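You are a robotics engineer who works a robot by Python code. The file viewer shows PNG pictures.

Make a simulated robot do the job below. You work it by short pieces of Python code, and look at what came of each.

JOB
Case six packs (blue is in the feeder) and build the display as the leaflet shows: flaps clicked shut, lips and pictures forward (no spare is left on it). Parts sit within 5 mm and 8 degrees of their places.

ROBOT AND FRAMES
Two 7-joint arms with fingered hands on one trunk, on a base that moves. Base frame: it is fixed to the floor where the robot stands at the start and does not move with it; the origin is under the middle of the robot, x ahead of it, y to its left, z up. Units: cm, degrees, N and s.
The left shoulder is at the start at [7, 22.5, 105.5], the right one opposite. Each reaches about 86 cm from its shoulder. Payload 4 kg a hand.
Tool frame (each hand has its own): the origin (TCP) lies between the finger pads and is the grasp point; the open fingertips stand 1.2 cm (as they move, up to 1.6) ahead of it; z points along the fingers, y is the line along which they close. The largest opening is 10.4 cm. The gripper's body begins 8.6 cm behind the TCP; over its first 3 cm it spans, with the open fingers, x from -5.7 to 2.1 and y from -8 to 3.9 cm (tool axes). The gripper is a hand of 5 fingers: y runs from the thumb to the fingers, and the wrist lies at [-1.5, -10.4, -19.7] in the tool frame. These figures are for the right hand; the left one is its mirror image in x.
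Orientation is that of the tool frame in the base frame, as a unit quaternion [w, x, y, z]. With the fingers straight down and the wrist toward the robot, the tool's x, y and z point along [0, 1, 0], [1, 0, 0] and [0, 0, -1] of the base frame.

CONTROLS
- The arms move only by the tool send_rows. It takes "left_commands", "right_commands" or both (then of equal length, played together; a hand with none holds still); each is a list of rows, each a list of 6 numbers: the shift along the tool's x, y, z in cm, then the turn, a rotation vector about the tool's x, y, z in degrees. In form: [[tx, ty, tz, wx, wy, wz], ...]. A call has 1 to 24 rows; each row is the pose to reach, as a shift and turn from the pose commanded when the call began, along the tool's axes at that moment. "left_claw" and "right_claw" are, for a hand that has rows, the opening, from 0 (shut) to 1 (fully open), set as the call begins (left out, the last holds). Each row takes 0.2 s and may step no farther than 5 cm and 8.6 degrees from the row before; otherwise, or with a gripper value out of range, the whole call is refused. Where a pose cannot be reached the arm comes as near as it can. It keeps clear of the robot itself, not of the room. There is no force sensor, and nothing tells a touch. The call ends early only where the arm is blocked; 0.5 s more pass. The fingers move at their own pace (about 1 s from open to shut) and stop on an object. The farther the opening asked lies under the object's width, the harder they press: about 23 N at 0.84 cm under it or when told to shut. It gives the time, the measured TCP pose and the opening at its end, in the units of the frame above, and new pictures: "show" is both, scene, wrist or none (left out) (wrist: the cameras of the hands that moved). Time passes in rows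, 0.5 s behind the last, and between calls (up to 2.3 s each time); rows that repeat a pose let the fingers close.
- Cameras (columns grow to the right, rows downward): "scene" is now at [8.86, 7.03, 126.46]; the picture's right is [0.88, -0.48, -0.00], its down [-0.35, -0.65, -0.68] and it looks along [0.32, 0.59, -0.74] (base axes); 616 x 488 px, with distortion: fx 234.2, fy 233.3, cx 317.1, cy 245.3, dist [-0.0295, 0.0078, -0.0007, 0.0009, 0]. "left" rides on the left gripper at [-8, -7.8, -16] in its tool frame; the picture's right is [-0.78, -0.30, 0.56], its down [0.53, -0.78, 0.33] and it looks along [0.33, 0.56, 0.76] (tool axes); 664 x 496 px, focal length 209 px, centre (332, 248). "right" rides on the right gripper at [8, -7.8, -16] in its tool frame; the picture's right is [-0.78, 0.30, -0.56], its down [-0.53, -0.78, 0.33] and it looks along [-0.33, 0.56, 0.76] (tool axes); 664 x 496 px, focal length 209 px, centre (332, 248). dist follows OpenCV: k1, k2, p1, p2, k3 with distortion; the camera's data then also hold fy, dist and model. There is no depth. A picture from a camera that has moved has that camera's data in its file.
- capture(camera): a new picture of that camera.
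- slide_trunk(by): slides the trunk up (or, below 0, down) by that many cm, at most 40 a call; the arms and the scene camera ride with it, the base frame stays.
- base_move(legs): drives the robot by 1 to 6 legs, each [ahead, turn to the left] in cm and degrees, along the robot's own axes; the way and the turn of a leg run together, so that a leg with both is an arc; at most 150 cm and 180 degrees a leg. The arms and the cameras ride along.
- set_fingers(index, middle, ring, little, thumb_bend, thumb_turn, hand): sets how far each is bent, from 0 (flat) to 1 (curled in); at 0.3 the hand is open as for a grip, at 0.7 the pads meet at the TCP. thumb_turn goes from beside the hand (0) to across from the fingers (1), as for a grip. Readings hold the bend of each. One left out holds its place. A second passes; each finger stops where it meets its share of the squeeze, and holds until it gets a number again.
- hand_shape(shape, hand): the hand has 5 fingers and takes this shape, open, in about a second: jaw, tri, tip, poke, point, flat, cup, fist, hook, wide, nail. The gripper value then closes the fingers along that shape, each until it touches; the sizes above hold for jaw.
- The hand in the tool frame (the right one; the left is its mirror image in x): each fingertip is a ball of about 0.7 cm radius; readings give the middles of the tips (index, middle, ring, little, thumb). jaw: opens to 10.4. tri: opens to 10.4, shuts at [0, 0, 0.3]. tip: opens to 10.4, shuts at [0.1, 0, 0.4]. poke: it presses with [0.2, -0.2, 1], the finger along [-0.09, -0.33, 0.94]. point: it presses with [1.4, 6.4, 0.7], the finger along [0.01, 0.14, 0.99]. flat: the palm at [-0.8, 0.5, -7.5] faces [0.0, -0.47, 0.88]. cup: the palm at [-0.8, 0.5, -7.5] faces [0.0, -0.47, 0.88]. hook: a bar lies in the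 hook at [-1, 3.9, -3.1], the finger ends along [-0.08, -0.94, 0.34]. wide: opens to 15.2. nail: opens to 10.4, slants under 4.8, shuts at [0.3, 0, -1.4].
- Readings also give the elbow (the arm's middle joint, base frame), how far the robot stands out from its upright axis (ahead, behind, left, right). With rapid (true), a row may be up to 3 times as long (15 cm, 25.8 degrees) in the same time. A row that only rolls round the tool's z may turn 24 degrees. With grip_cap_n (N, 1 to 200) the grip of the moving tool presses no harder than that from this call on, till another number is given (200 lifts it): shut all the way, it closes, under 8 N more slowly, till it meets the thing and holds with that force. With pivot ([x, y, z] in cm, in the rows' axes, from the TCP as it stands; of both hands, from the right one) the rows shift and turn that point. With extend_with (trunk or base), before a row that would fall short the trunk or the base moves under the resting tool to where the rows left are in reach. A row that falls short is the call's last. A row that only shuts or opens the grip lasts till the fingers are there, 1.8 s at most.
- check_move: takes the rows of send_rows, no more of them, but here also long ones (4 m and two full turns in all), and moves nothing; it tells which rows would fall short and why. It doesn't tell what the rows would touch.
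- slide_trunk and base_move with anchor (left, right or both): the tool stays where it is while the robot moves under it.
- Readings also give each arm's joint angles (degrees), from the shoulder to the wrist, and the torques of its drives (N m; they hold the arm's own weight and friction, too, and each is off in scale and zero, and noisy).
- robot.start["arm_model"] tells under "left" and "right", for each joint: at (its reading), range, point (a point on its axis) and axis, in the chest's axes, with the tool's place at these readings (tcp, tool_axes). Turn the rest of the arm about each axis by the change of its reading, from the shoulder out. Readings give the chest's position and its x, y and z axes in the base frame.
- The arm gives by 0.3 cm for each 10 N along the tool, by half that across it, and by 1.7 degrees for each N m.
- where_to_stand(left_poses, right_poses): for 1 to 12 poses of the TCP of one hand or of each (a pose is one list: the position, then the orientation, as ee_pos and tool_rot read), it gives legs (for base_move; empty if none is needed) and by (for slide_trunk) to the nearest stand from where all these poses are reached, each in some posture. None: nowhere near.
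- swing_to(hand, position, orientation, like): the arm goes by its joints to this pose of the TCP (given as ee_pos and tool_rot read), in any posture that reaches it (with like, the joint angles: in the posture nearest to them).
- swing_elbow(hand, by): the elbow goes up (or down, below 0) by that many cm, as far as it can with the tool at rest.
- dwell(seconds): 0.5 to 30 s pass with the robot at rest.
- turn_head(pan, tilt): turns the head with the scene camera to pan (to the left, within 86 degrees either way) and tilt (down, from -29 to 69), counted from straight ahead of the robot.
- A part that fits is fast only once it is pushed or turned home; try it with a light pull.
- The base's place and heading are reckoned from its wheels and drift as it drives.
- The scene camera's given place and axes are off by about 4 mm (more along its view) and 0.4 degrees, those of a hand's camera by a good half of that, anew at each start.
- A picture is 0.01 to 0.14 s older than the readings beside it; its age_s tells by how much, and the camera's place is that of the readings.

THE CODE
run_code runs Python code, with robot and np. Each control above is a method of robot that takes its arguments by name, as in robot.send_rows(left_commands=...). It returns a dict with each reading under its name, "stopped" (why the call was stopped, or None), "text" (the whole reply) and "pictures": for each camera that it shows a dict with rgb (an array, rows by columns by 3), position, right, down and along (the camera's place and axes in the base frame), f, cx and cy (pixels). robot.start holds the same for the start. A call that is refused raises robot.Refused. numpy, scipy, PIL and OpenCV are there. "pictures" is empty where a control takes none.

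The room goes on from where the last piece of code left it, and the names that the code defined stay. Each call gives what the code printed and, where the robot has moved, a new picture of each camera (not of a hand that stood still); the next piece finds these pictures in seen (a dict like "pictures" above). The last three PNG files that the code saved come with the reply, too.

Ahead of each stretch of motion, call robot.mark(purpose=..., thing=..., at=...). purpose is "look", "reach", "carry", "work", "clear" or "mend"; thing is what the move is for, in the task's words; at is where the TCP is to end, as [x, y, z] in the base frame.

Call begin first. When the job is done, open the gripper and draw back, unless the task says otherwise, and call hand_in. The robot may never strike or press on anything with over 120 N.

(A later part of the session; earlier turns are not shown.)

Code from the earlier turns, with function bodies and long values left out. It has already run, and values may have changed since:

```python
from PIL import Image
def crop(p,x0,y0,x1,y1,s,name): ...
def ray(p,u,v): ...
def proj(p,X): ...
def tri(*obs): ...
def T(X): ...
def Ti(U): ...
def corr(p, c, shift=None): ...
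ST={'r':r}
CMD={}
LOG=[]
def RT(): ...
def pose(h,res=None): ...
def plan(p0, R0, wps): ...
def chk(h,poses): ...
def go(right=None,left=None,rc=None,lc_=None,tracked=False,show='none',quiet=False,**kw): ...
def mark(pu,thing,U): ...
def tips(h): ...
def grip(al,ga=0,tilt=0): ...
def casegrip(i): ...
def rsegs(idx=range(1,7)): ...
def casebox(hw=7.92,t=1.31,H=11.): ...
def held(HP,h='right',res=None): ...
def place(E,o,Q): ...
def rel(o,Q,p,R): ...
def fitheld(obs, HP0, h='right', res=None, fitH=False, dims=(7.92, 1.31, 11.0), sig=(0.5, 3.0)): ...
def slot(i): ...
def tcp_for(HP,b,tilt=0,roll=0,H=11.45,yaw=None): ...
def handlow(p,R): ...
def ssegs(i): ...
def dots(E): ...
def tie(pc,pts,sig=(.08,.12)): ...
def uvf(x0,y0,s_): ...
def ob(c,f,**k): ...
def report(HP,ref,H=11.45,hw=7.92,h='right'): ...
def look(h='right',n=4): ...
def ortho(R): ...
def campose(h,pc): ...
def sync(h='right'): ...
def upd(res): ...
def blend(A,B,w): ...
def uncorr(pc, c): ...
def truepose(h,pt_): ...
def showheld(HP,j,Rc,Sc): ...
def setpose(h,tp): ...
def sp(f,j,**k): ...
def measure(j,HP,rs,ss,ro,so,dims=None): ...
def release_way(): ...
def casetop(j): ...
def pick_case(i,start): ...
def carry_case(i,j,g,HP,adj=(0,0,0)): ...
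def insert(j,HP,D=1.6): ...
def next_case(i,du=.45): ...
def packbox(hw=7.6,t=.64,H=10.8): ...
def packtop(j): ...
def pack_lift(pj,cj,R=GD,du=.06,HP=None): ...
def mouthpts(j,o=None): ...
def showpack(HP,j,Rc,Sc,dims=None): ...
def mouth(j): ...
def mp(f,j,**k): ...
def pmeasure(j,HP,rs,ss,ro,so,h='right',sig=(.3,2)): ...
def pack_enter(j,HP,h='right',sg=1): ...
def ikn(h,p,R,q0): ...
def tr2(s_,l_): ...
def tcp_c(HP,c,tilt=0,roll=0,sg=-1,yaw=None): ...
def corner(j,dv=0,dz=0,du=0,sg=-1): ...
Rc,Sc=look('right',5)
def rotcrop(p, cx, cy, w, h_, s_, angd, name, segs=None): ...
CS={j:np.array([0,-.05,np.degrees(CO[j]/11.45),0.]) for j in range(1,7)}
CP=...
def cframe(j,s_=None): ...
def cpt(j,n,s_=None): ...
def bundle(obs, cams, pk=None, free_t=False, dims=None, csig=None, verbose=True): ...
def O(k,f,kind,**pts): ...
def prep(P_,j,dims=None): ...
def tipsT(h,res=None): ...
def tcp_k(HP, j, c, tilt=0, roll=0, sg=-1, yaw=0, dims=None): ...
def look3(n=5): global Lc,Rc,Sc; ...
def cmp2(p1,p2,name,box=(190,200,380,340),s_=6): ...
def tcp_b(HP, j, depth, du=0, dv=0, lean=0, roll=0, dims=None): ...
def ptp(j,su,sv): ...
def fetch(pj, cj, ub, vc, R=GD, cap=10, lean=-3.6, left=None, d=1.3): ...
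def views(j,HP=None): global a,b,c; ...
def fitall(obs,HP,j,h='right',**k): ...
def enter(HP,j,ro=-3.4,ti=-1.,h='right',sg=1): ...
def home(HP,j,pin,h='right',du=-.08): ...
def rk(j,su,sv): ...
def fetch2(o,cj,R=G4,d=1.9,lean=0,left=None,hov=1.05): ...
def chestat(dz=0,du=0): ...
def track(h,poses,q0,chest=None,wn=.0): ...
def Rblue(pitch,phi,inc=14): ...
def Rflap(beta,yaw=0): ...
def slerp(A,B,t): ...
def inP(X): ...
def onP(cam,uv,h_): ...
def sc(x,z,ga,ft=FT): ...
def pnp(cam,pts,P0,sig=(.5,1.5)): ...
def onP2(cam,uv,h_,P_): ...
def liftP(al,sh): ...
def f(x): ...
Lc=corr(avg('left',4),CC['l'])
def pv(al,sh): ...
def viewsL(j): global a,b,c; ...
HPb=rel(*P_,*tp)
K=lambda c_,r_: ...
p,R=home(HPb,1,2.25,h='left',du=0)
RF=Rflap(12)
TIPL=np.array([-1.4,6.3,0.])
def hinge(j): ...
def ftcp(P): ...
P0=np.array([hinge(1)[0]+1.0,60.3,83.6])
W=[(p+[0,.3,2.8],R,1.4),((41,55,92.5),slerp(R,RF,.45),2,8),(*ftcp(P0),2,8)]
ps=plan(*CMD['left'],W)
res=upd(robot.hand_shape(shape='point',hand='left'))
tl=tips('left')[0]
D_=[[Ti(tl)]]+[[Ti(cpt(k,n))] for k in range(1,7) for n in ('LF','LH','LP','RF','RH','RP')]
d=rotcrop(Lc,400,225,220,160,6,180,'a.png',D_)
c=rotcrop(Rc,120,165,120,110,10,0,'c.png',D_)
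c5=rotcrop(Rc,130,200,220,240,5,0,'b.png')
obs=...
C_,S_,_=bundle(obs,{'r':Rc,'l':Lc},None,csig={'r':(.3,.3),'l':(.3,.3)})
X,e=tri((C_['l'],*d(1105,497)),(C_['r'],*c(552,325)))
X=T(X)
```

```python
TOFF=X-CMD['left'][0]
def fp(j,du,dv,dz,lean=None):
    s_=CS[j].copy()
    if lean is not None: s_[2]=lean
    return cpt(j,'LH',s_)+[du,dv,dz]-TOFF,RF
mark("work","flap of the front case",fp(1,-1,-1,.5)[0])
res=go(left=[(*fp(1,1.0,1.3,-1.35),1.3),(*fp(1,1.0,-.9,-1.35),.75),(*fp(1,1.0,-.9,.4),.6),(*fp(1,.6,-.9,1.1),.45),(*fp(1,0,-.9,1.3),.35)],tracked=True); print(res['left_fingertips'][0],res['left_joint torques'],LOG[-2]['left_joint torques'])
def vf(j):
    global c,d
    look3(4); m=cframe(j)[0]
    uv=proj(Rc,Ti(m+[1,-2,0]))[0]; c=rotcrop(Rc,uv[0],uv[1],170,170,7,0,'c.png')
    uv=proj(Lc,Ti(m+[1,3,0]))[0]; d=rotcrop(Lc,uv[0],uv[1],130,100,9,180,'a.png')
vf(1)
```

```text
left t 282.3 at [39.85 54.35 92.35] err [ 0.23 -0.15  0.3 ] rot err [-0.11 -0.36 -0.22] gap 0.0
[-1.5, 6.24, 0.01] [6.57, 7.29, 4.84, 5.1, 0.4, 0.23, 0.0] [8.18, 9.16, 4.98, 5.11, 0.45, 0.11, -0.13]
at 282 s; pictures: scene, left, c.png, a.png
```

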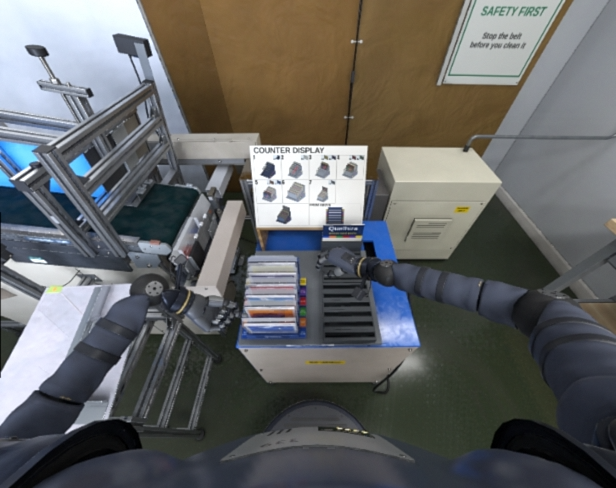

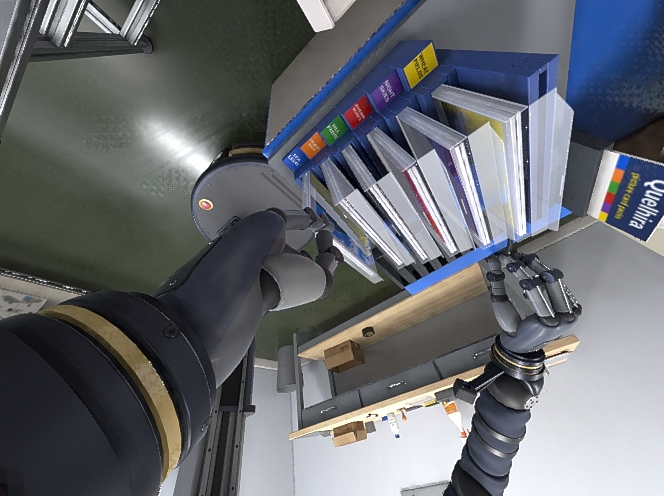

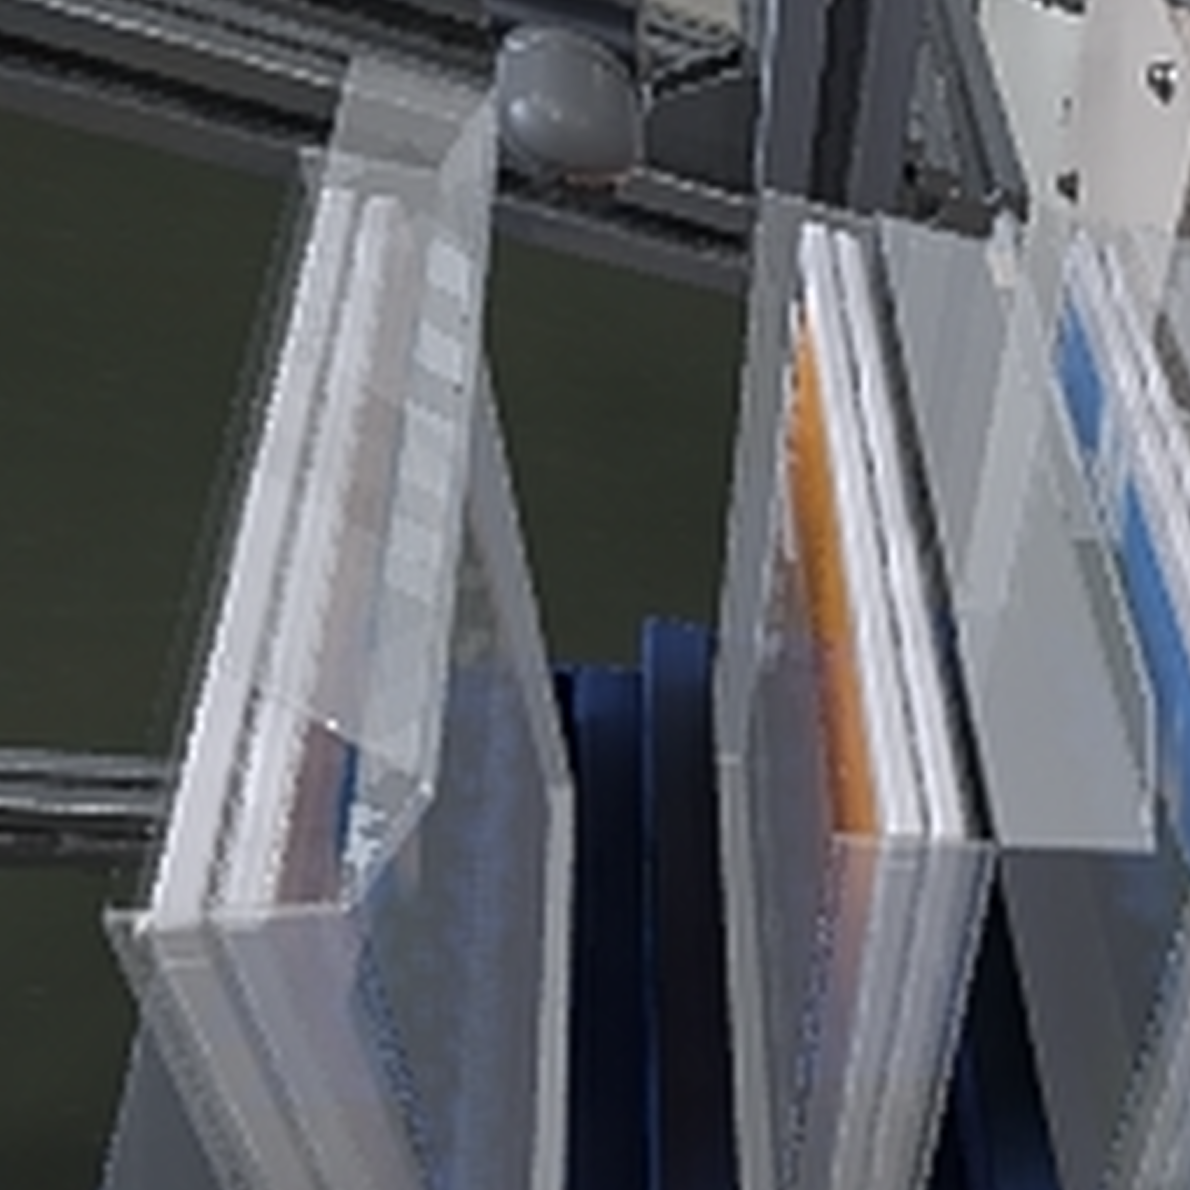

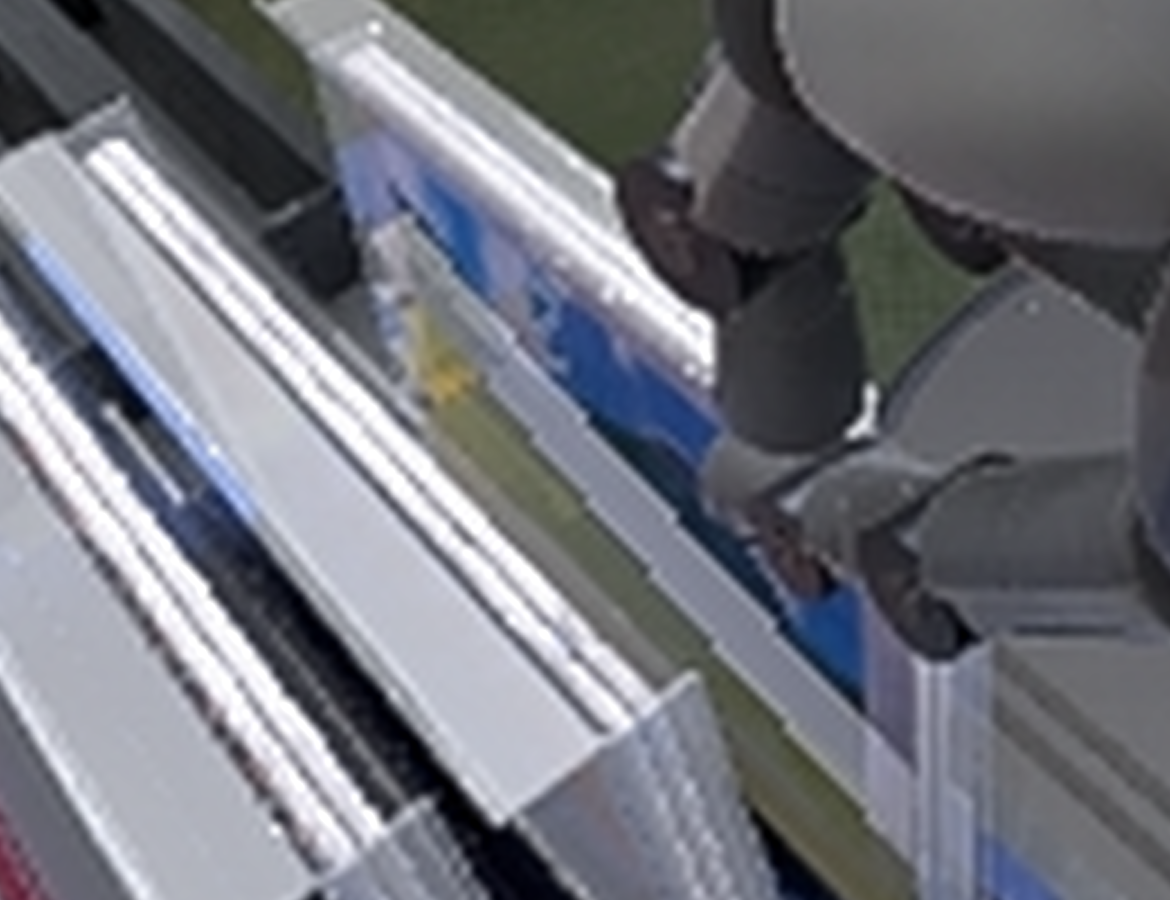

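```python
CS[1][2]=-5
obs=O('r',c,1,RF=(105,913),RH=(345,905),LF=(303,150))+O('r',c,2,RF=(832,836),RH=(993,843),LF=(762,190),LH=(878,215))+O('l',d,2,LP=(500,825),LH=(605,745),LF=(695,675),RF=(125,97),RH=(55,137))+O('l',d,3,LF=(435,797))
Sk={k:v.copy() for k,v in CS.items()}
Rfix=corr(Rc,[-0.18, 0.02, 0.02, -0.14, 0.08, -0.19])
C_,S_,_=bundle(obs,{'r':Rfix,'l':Lc},None,csig={'r':(.05,.05),'l':(.2,.2)}); CS[1]=S_[1]
print(cpt(1,'LH'),cpt(1,'RH'))
def onv(cam,uv,v): o,r_=ray(cam,*uv); o=T(o); r_=RT().T@r_; return o+r_*(v-o[1])/r_[1]
e_=onv(C_['r'],c(430,790),cpt(1,'RH')[1])-cpt(1,'RH'); print('flap end',e_,np.degrees(np.arctan2(e_[2],e_[0])))
X,e=tri((C_['l'],*d(755,480)),(C_['r'],*c(568,105))); print('tip',T(X),e,'model',CMD['left'][0]+TOFF, 'model2',CMD['left'][0]+TOFF+RF@[-.06,-.51,.15])
```

```text
rms 0.66 bad [('r', 1, 'LF', [0.1, -1.9])]
{'r': [0.01, 0.0, -0.03, 0.01, -0.01, 0.01], 'l': [-0.0, -0.25, -0.11, 0.06, 0.0, 0.01]}
{1: [0.01, 0.01, -6.77, -0.08], 2: [0.01, 0.02, -0.04, -0.05], 3: [-0.0, -0.03, -0.68, 0.03]} dims [ 7.63  0.63 11.1 ]
[40.41 57.15 84.15] [40.36 41.31 84.15]
flap end [0.5  0.   1.46] 70.98845256471982
tip [41.61 56.03 86.12] [0.07, 0.07] model [41.64 56.16 85.44] model2 [41.7  55.91 85.91]
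at 282 s; pictures: none, as the robot has not moved
```

```python
TOFF=T(X)-CMD['left'][0]
W=[(*fp(1,.5,-1,1.5),.5),(*fp(1,-.25,-1,1.25),.45),(*fp(1,-.8,-1,.95),.35),(*fp(1,-.9,-1,.55),.25),(*fp(1,-.9,-1,.35,lean=0),.35)]
res=go(left=W,tracked=True); print(res['left_fingertips'][0],res['left_joint torques'],LOG[-2]['left_joint torques'])
CS[1][2]=0; vf(1)
```

```text
left t 285.2 at [39.19 54.43 90.84] err [ 0.46 -0.17  0.42] rot err [-0.15 -0.52 -0.24] gap 9.61
[-1.33, 5.81, 0.26] [4.36, 7.67, 2.97, 3.1, -0.36, -0.15, 0.16] [6.57, 7.29, 4.84, 5.1, 0.4, 0.23, 0.0]
at 285 s; pictures: scene, left, c.png, a.png
```

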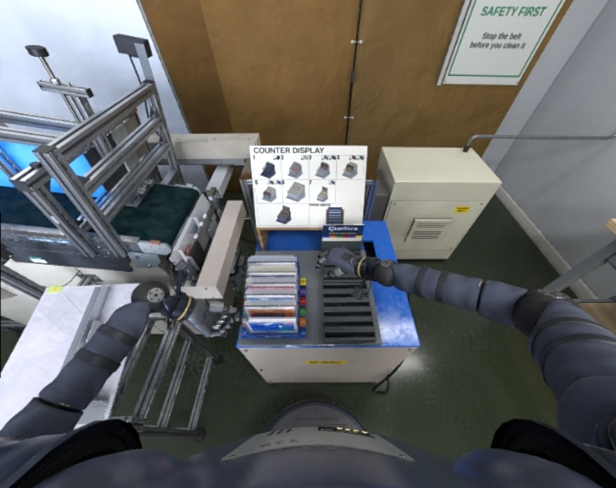

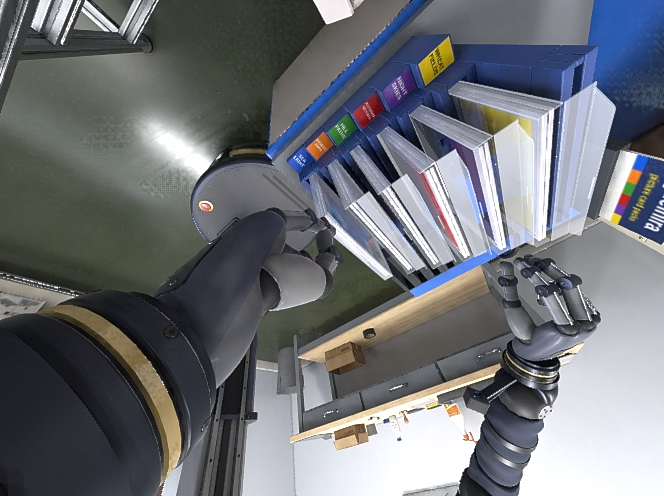

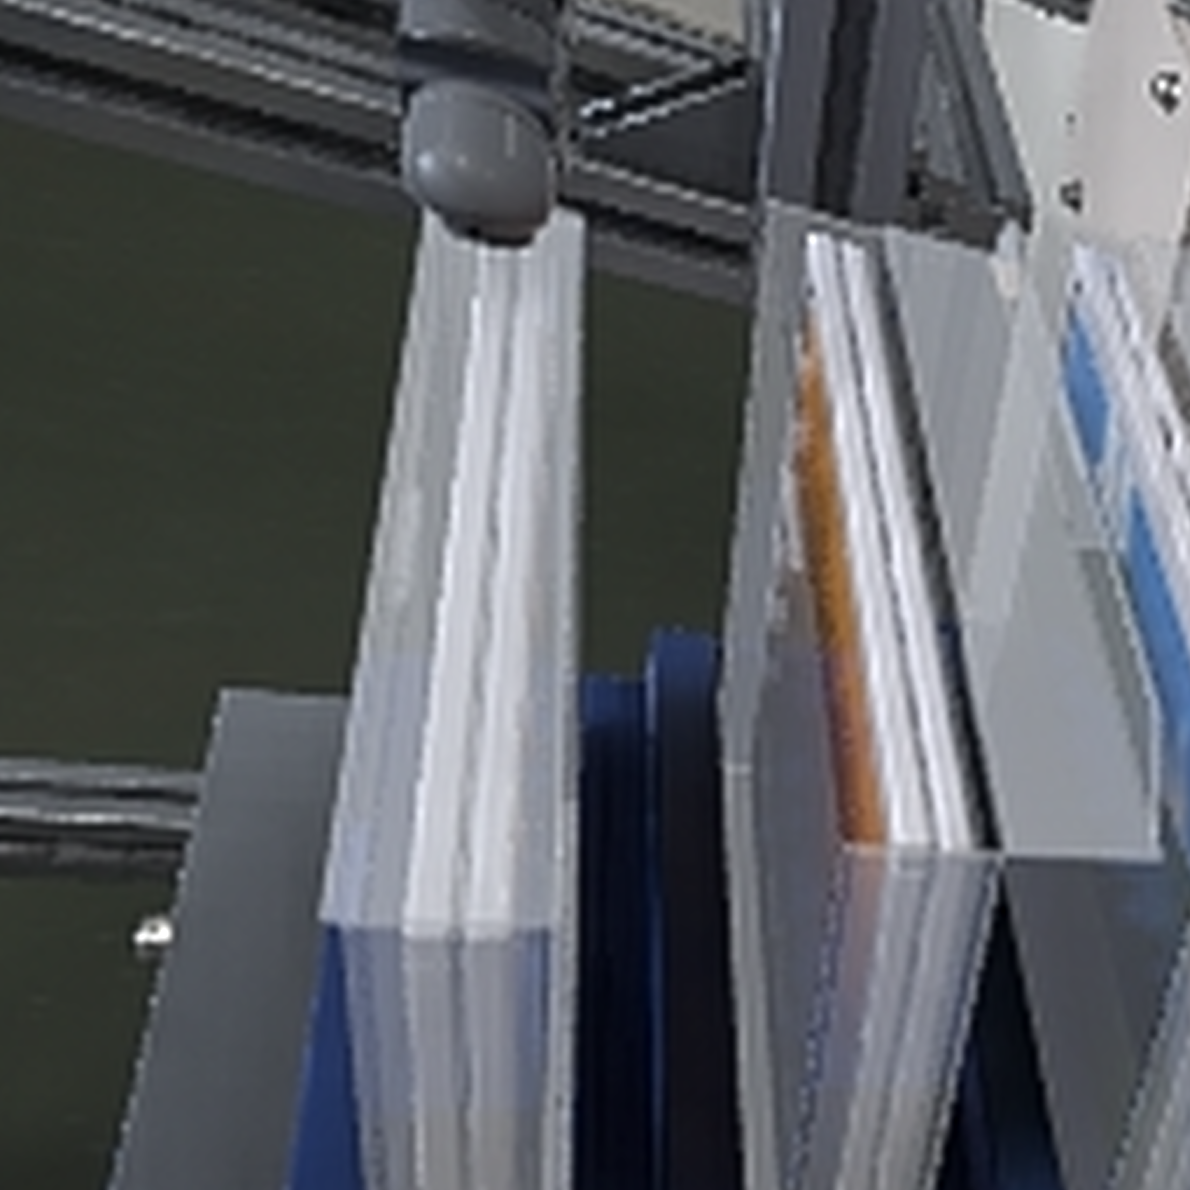

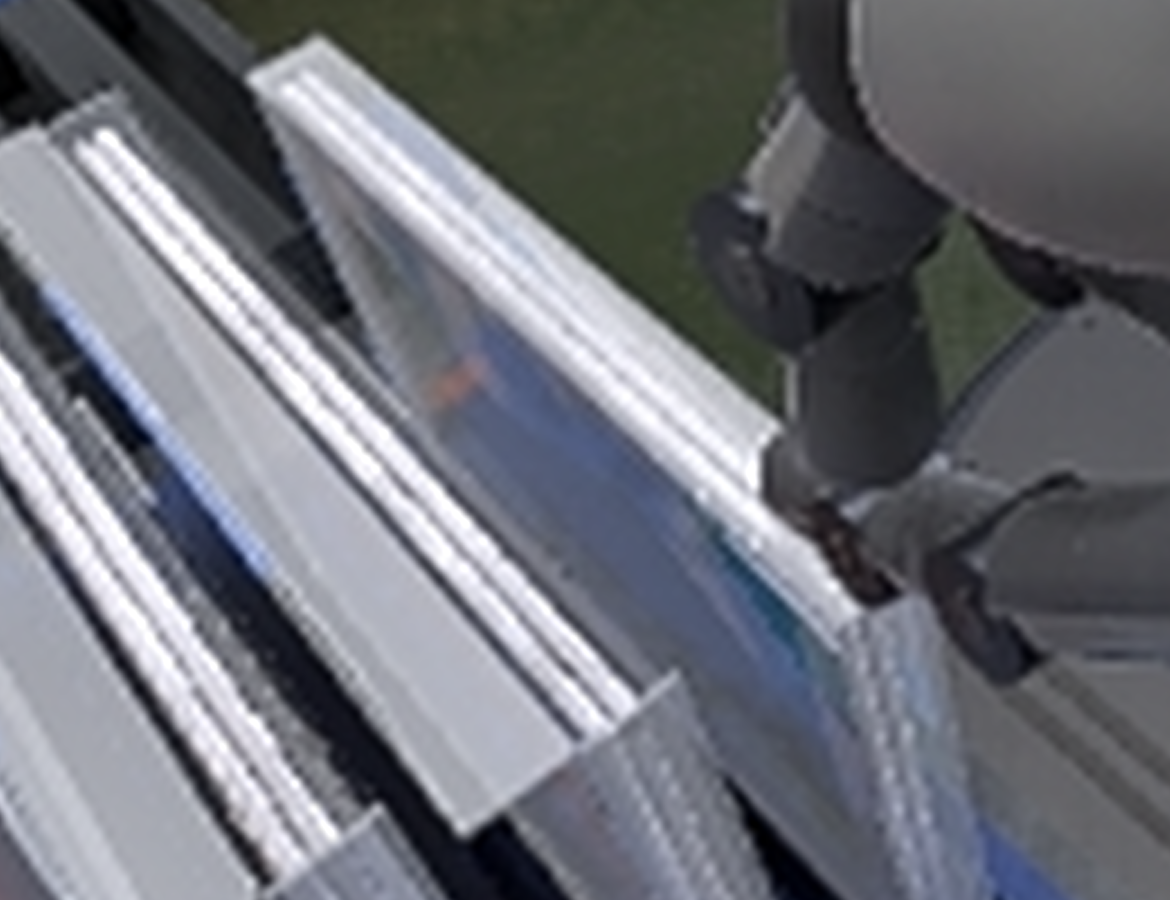

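```python
import inspect
print(CS, TOFF, RF)
print({k:(Ti(v[0]),v[1]) for k,v in CMD.items()})
```

```text
{1: array([ 0.01,  0.01,  0.  , -0.08]), 2: array([ 0.01,  0.  ,  0.12, -0.04]), 3: array([-0.01, -0.03,  0.06,  0.04]), 4: array([0.01, 0.04, 0.37, 0.13]), 5: array([-0.  , -0.06,  0.95,  0.1 ]), 6: array([-0.  , -0.06, -1.61,  0.33])} [ 1.99  1.54 -5.93] [[-1.    0.    0.  ]
 [ 0.    0.21 -0.98]
 [ 0.   -0.98 -0.21]]
{'right': (array([37.34, 53.07, 87.88]), array([[-0.78,  0.59,  0.21],
       [ 0.61,  0.65,  0.45],
       [ 0.13,  0.48, -0.87]])), 'left': (array([12.14, 65.83, 90.42]), array([[-1.  ,  0.  ,  0.  ],
       [ 0.  ,  0.21, -0.98],
       [ 0.  , -0.98, -0.21]]))}
at 285 s; pictures: none, as the robot has not moved
```

```python
vf(1)
Image.fromarray(np.asarray(Sc['rgb']).astype(np.uint8)).resize((1232,976),Image.LANCZOS).save('s.png')
print(pose('left'),pose('right'))
print({k:ST[k] for k in ST if k.startswith('left') and k!='pictures'})
print(CP)
```

```text
(array([39.19, 54.43, 90.84]), array([[-1.  ,  0.01, -0.  ],
       [ 0.  ,  0.21, -0.98],
       [-0.01, -0.98, -0.21]])) (array([56.02, 32.3 , 87.95]), array([[-0.78,  0.59,  0.21],
       [ 0.62,  0.65,  0.45],
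       [ 0.13,  0.48, -0.87]]))
{}
{'LF': (-0.655, 1, 0), 'LH': (0.655, 1, 0), 'LP': (2.115, 1, 0.18), 'RF': (-0.655, -1, 0), 'RH': (0.655, -1, 0), 'RP': (2.115, -1, 0.18), 'BLF': (-0.655, 1, -11.45), 'BRF': (-0.655, -1, -11.45), 'M': (0, 0, 0)}
at 285 s; pictures: c.png, a.png, s.png
```

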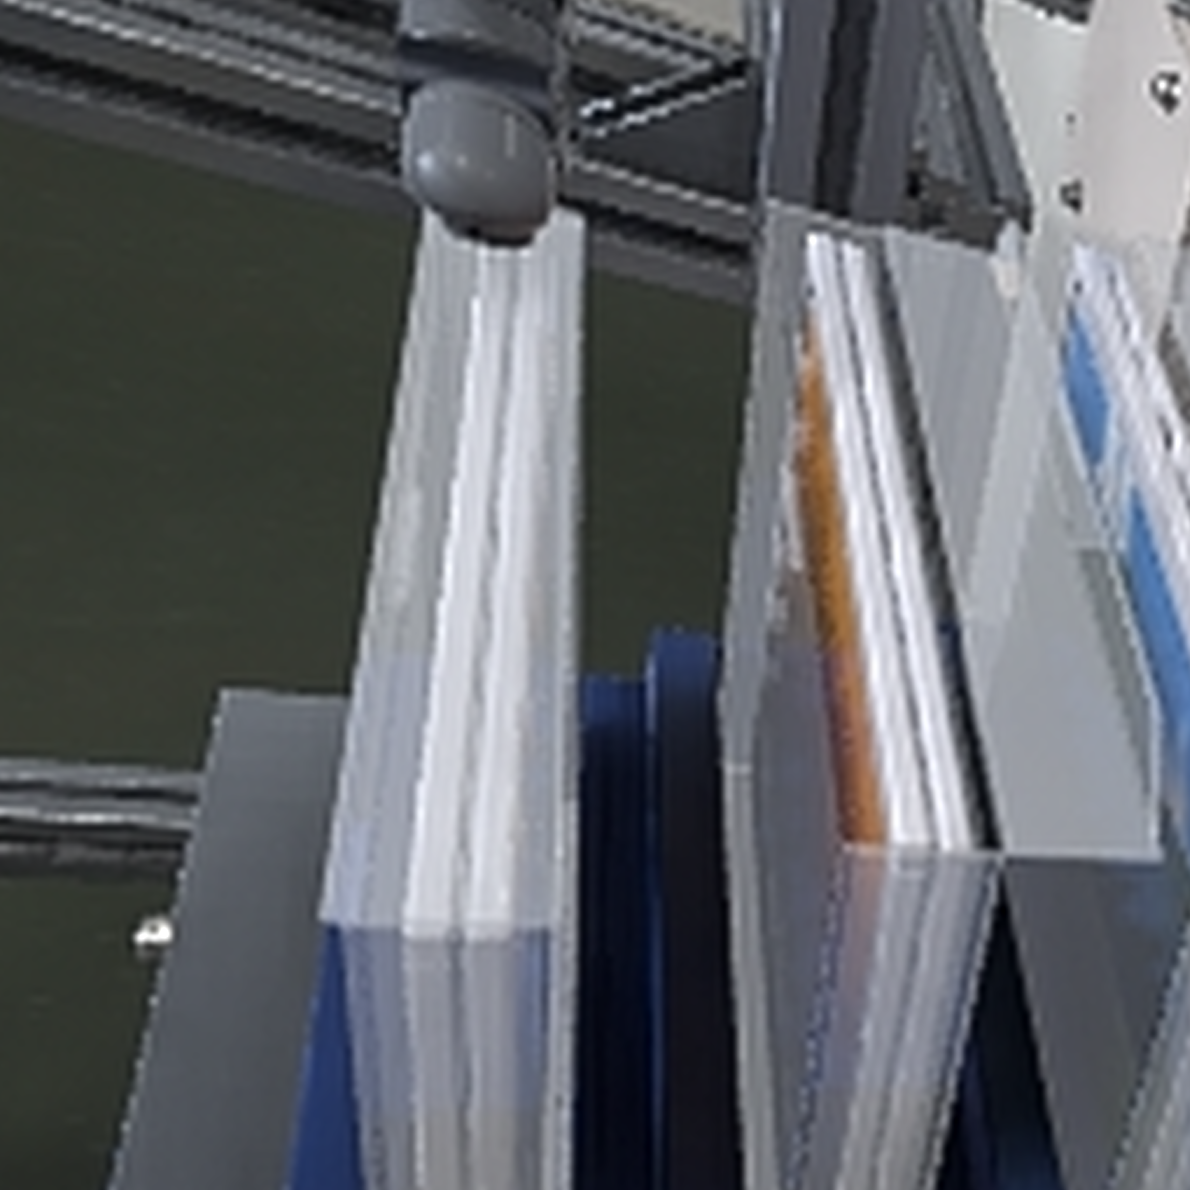

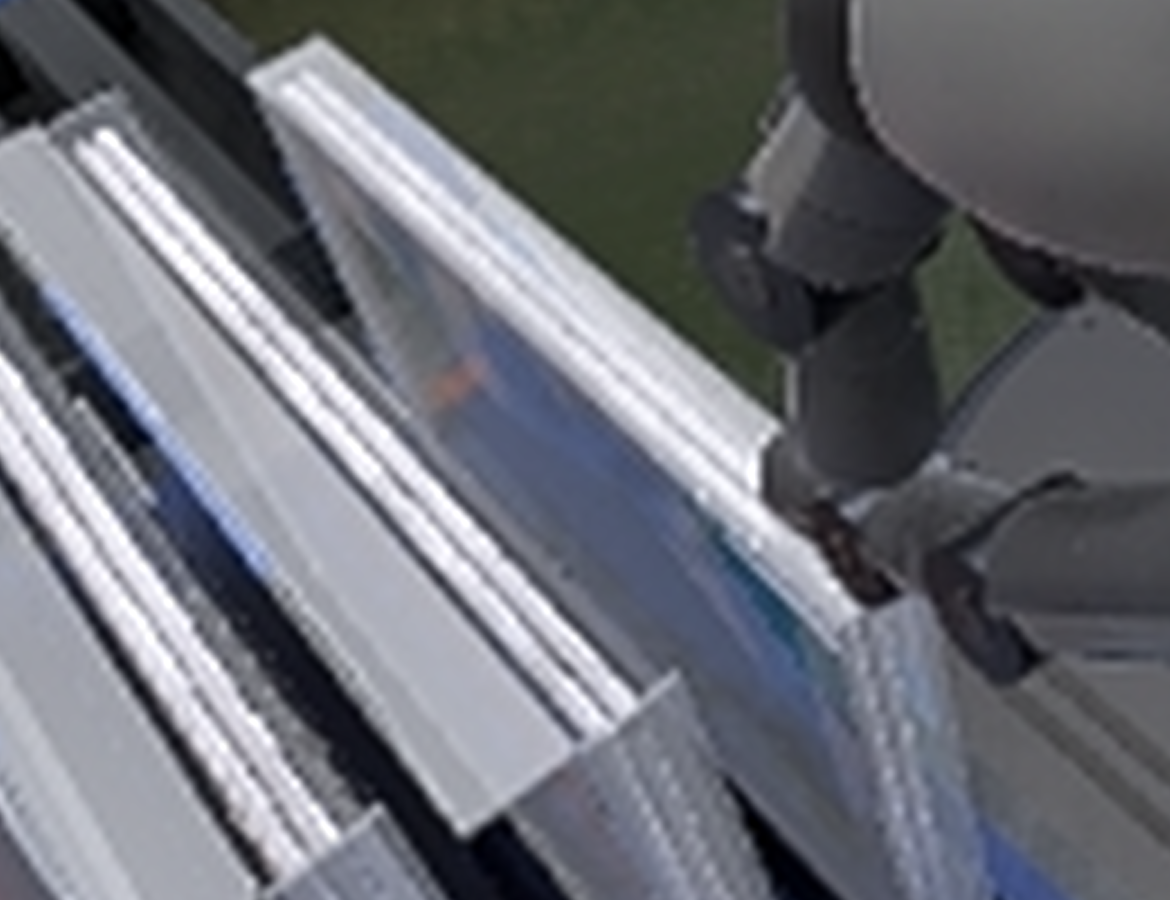

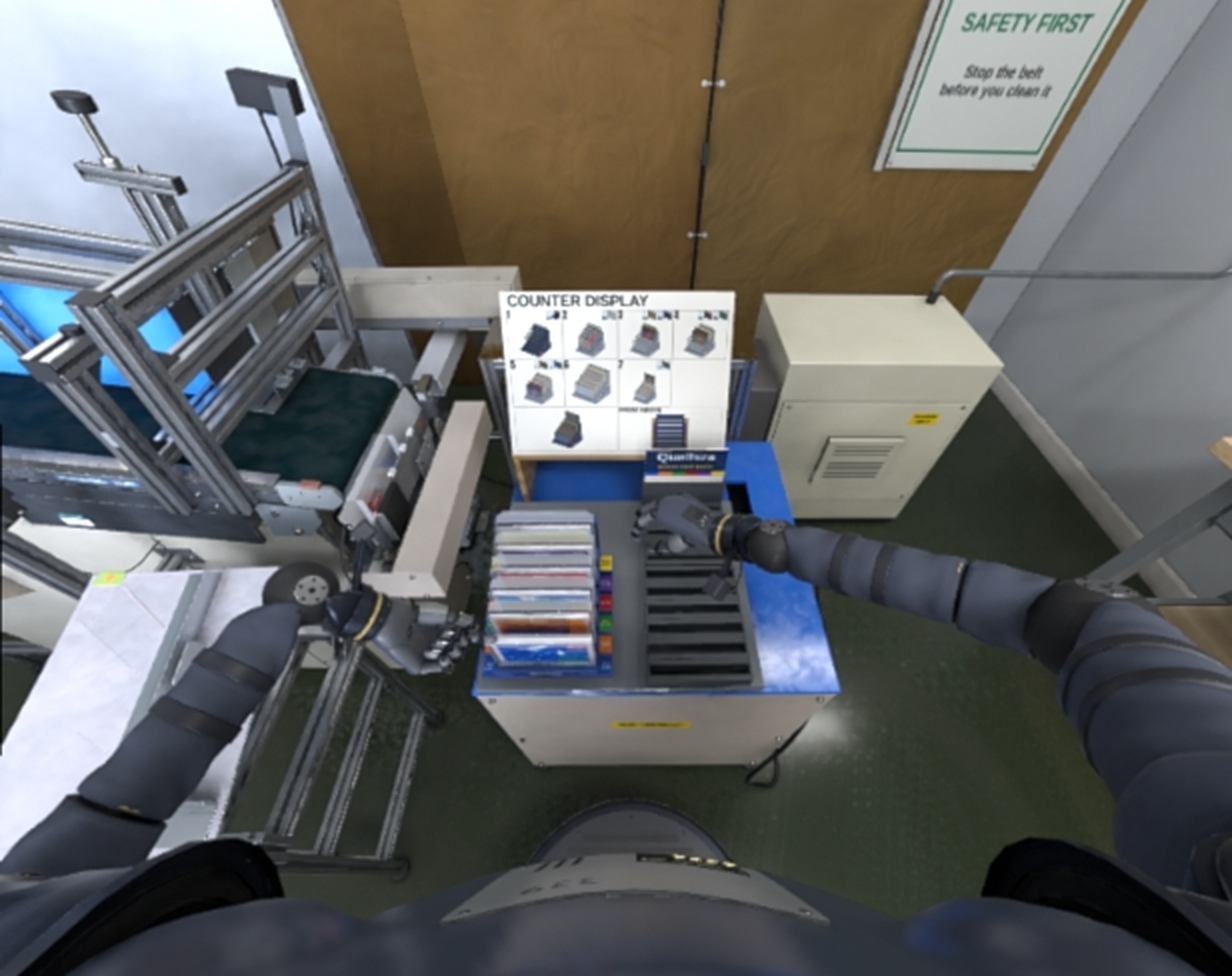

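```python
p,R=fp(1,-.9,-1,1.9)
mark('clear','flap of the blue case',p)
r=go(left=[(p,R,.6)],tracked=True)
print(r['left_joint_torques'] if 'left_joint_torques' in r else [k for k in r if k.startswith('left')])
vf(1)
```

```text
left t 286.3 at [39.02 54.43 92.28] err [ 0.3  -0.17  0.31] rot err [-0.09 -0.27 -0.3 ] gap 0.0
['left_ee_pos', 'left_tool_rot', 'left_finger_gap', 'left_shape', 'left_bend', 'left_fingertips', 'left_joint angles', 'left_joint torques', 'left_elbow', "left joints allow a turn about the tool's z of"]
at 286 s; pictures: scene, left, c.png, a.png
```

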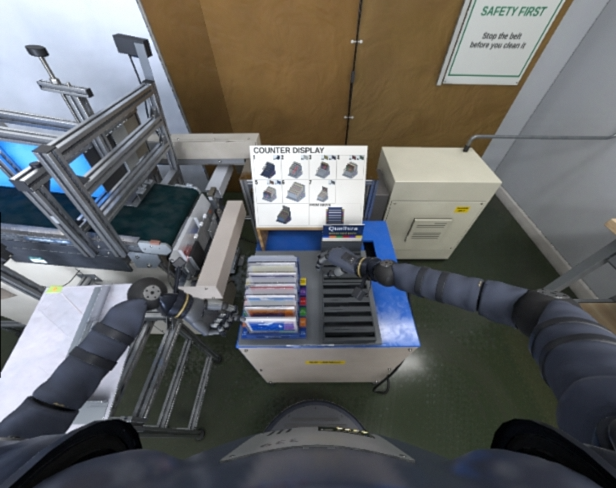

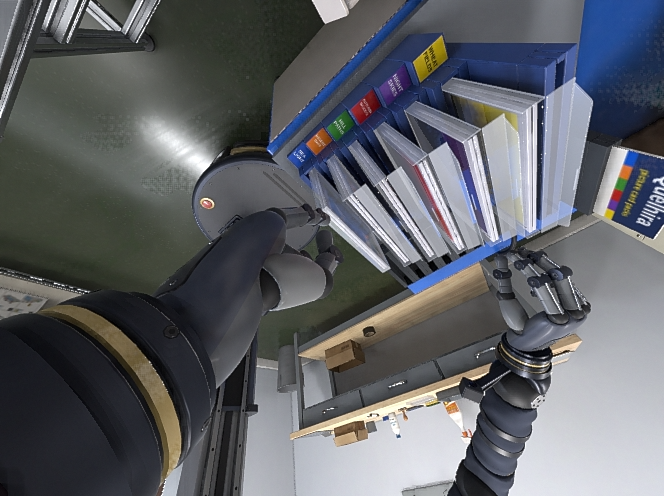

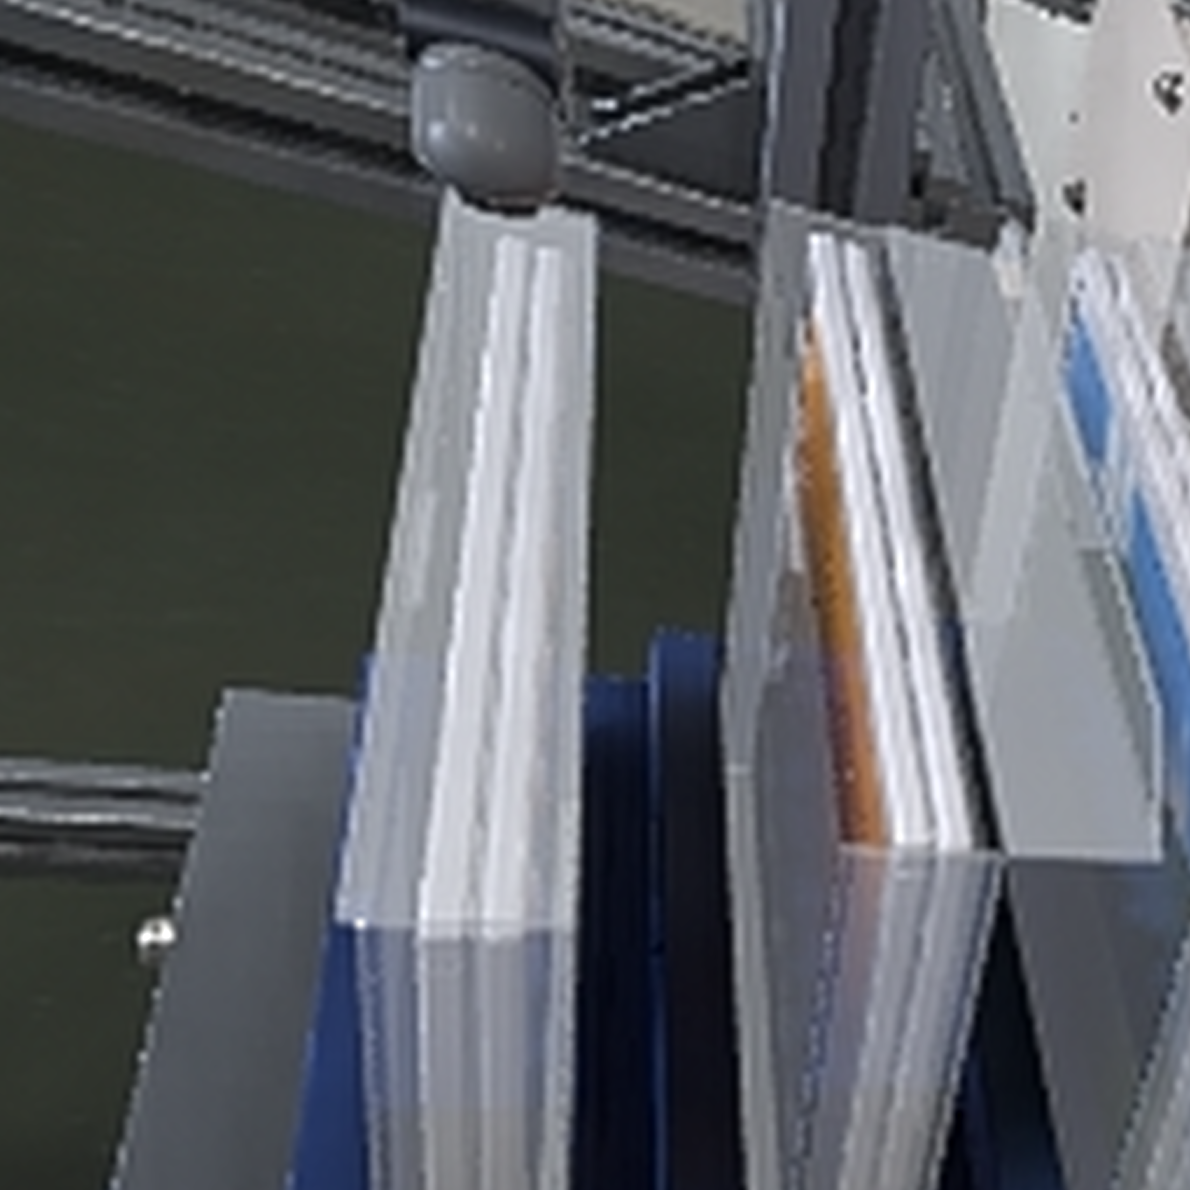

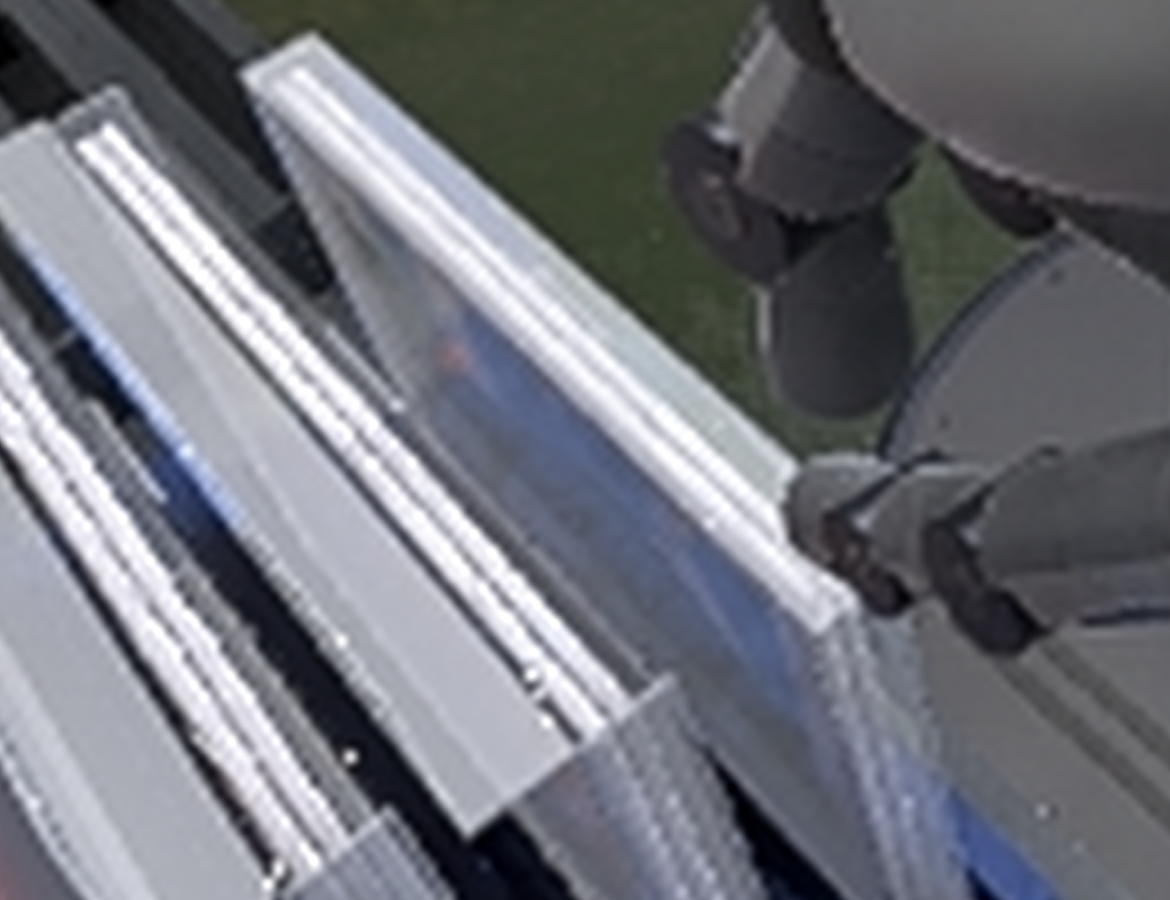

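```python
def W(j,du,dv,dz,sp,lean=None):
    p,R=fp(j,du,dv,dz,lean); return (p,R,sp)
def rd(r): print('bend',r['left_bend'],'tip',np.round(r['left_fingertips'][0],2),'tq',np.round(r['left_joint torques'],1),'q',np.round(r['left_joint angles'],0))
mark('reach','flap of the orange case',fp(2,1.0,-.9,-1.15)[0])
r=go(left=[W(1,.8,1.4,1.9,1.5),W(2,1.0,1.4,-1.15,1.5),W(2,1.0,-.9,-1.15,.8)],tracked=True)
rd(r); vf(2)
```

```text
left t 288.3 at [44.29 54.5  90.46] err [ 0.34 -0.19  0.36] rot err [-0.09 -0.27 -0.3 ] gap 9.6
bend [0.29, 1.0, 1.0, 1.0, 0.99, 0.87] tip [-1.43  6.15  0.11] tq [9.3 7.1 4.9 5.8 0.4 0.2 0. ] q [  6.  39. -14.  95.  79. -81. 101.]
at 288 s; pictures: scene, left, c.png, a.png
```

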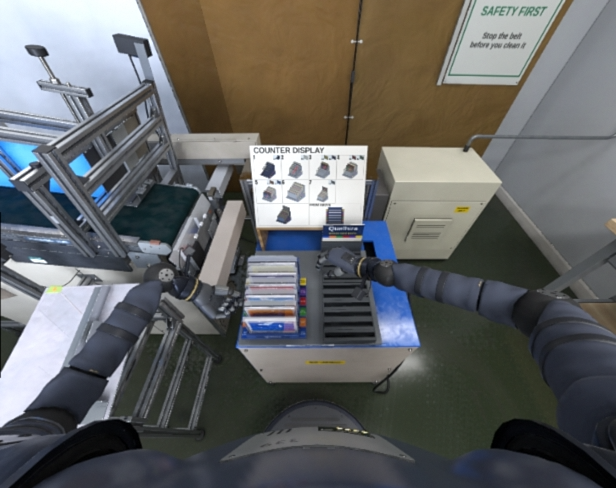

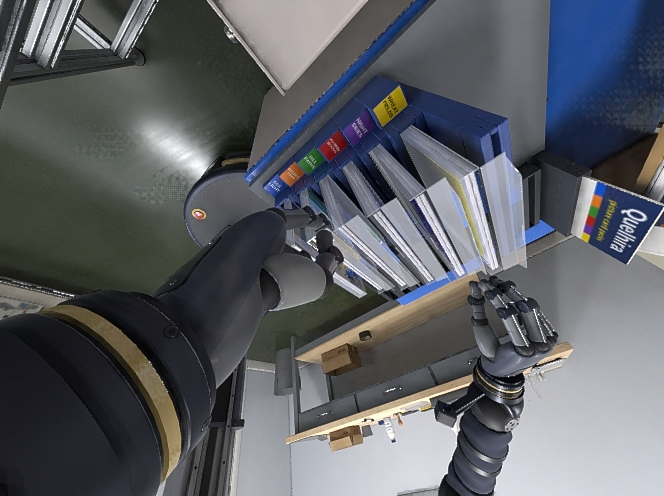

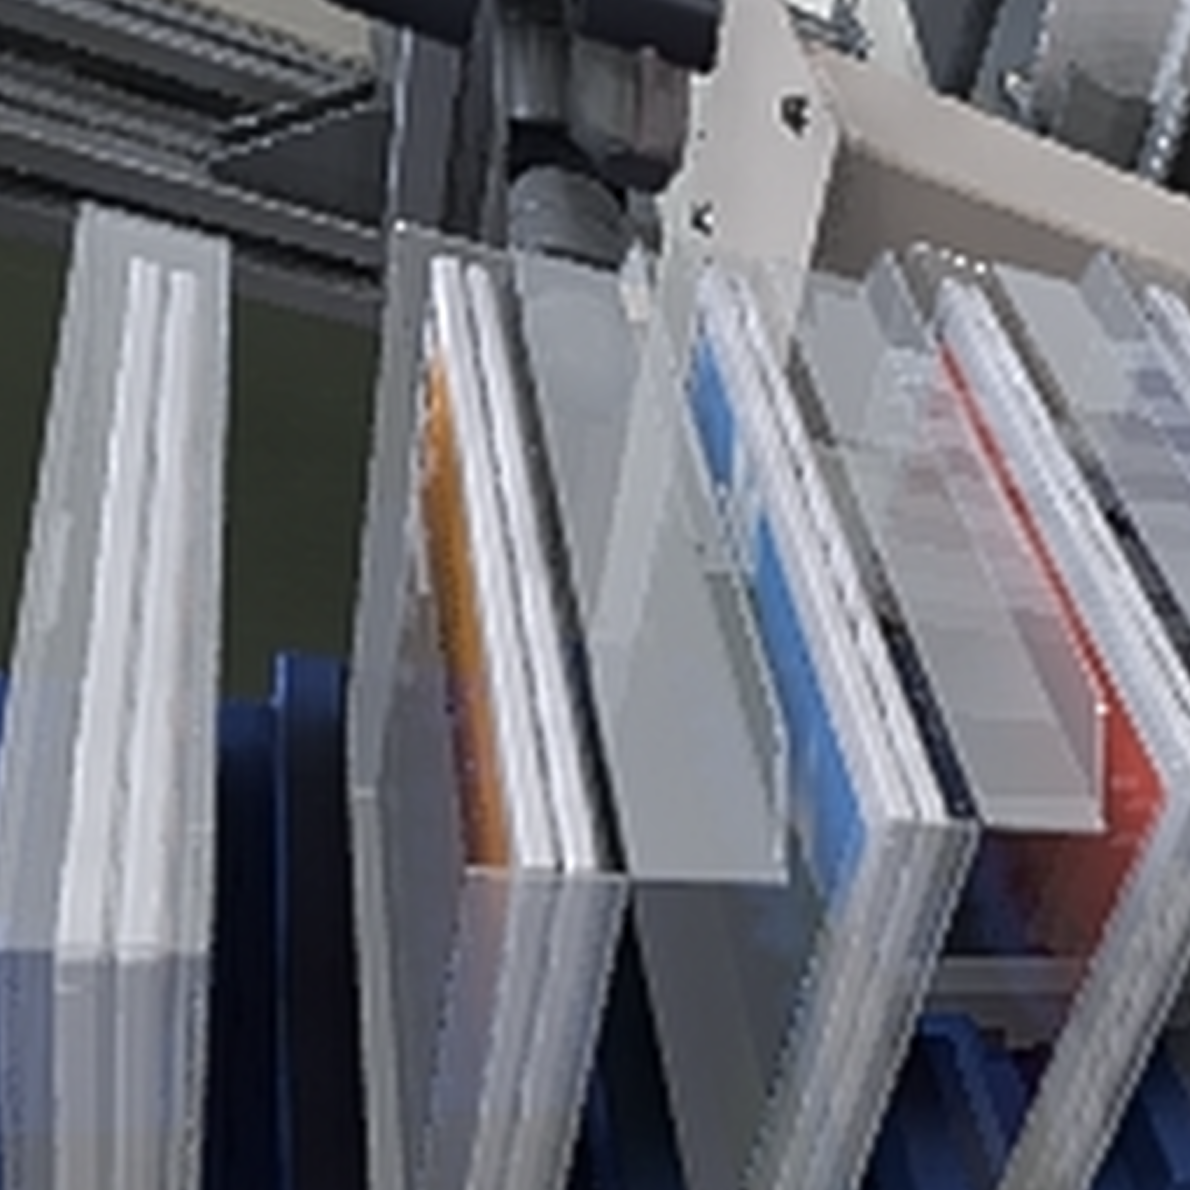

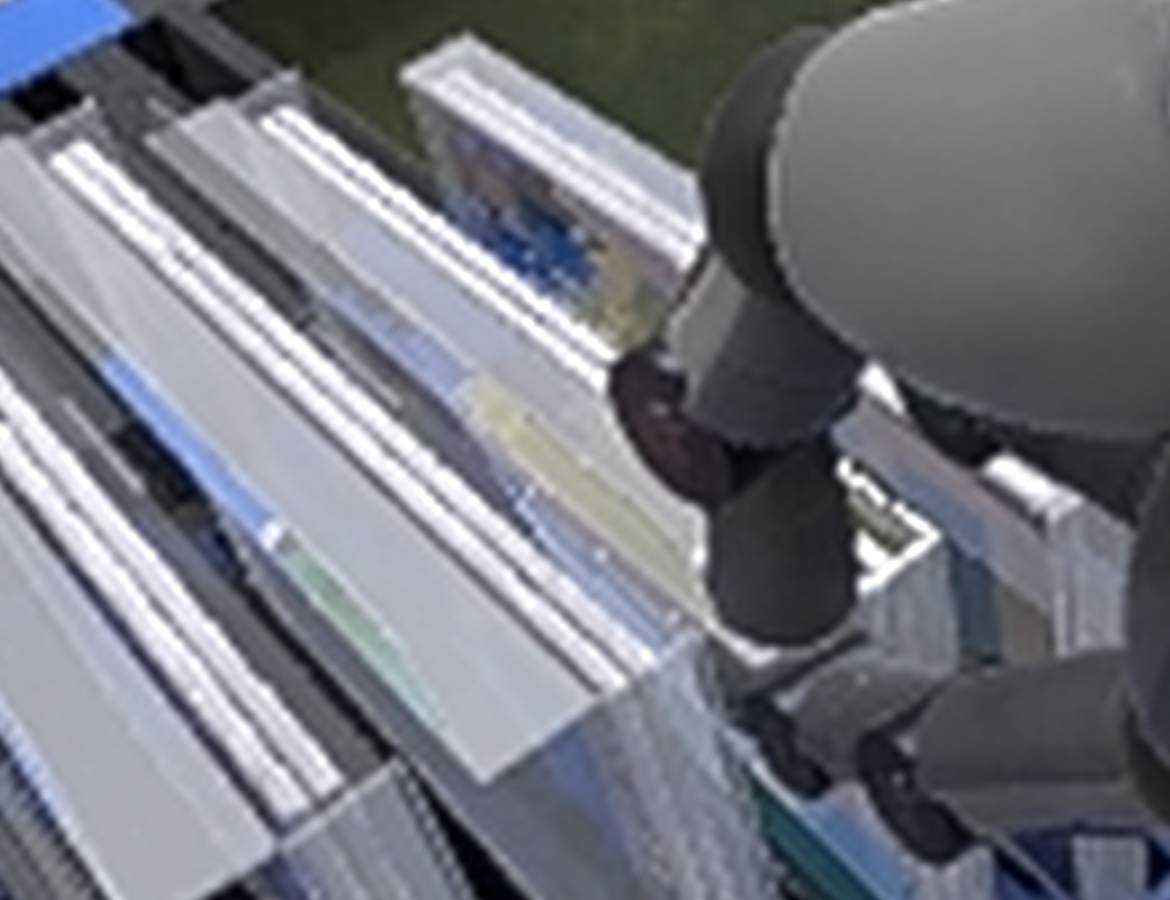

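```python
def sweep(j):
    return [W(j,1.0,-.9,.4,.6),W(j,.6,-.9,1.1,.5),W(j,.5,-1,1.5,.45,-6.8),W(j,-.25,-1,1.25,.4,-6.8),W(j,-.8,-1,.95,.35,-6.8),W(j,-.9,-1,.55,.25,-6.8),W(j,-.9,-1,.35,.35,0)]
mark('work','flap of the orange case',fp(2,-.9,-1,.35,0)[0])
r=go(left=sweep(2),tracked=True)
rd(r); vf(2)
```

```text
left t 292.6 at [42.29 54.34 92.1 ] err [ 0.26 -0.25  0.49] rot err [-0.15 -0.52 -0.24] gap 9.6
bend [0.33, 1.0, 1.0, 1.0, 0.99, 0.87] tip [-1.35  5.8   0.25] tq [ 6.2  7.5  3.9  3.4 -0.2 -0.1  0.1] q [  2.  41. -12. 101.  80. -81. 104.]
at 293 s; pictures: scene, left, c.png, a.png
```

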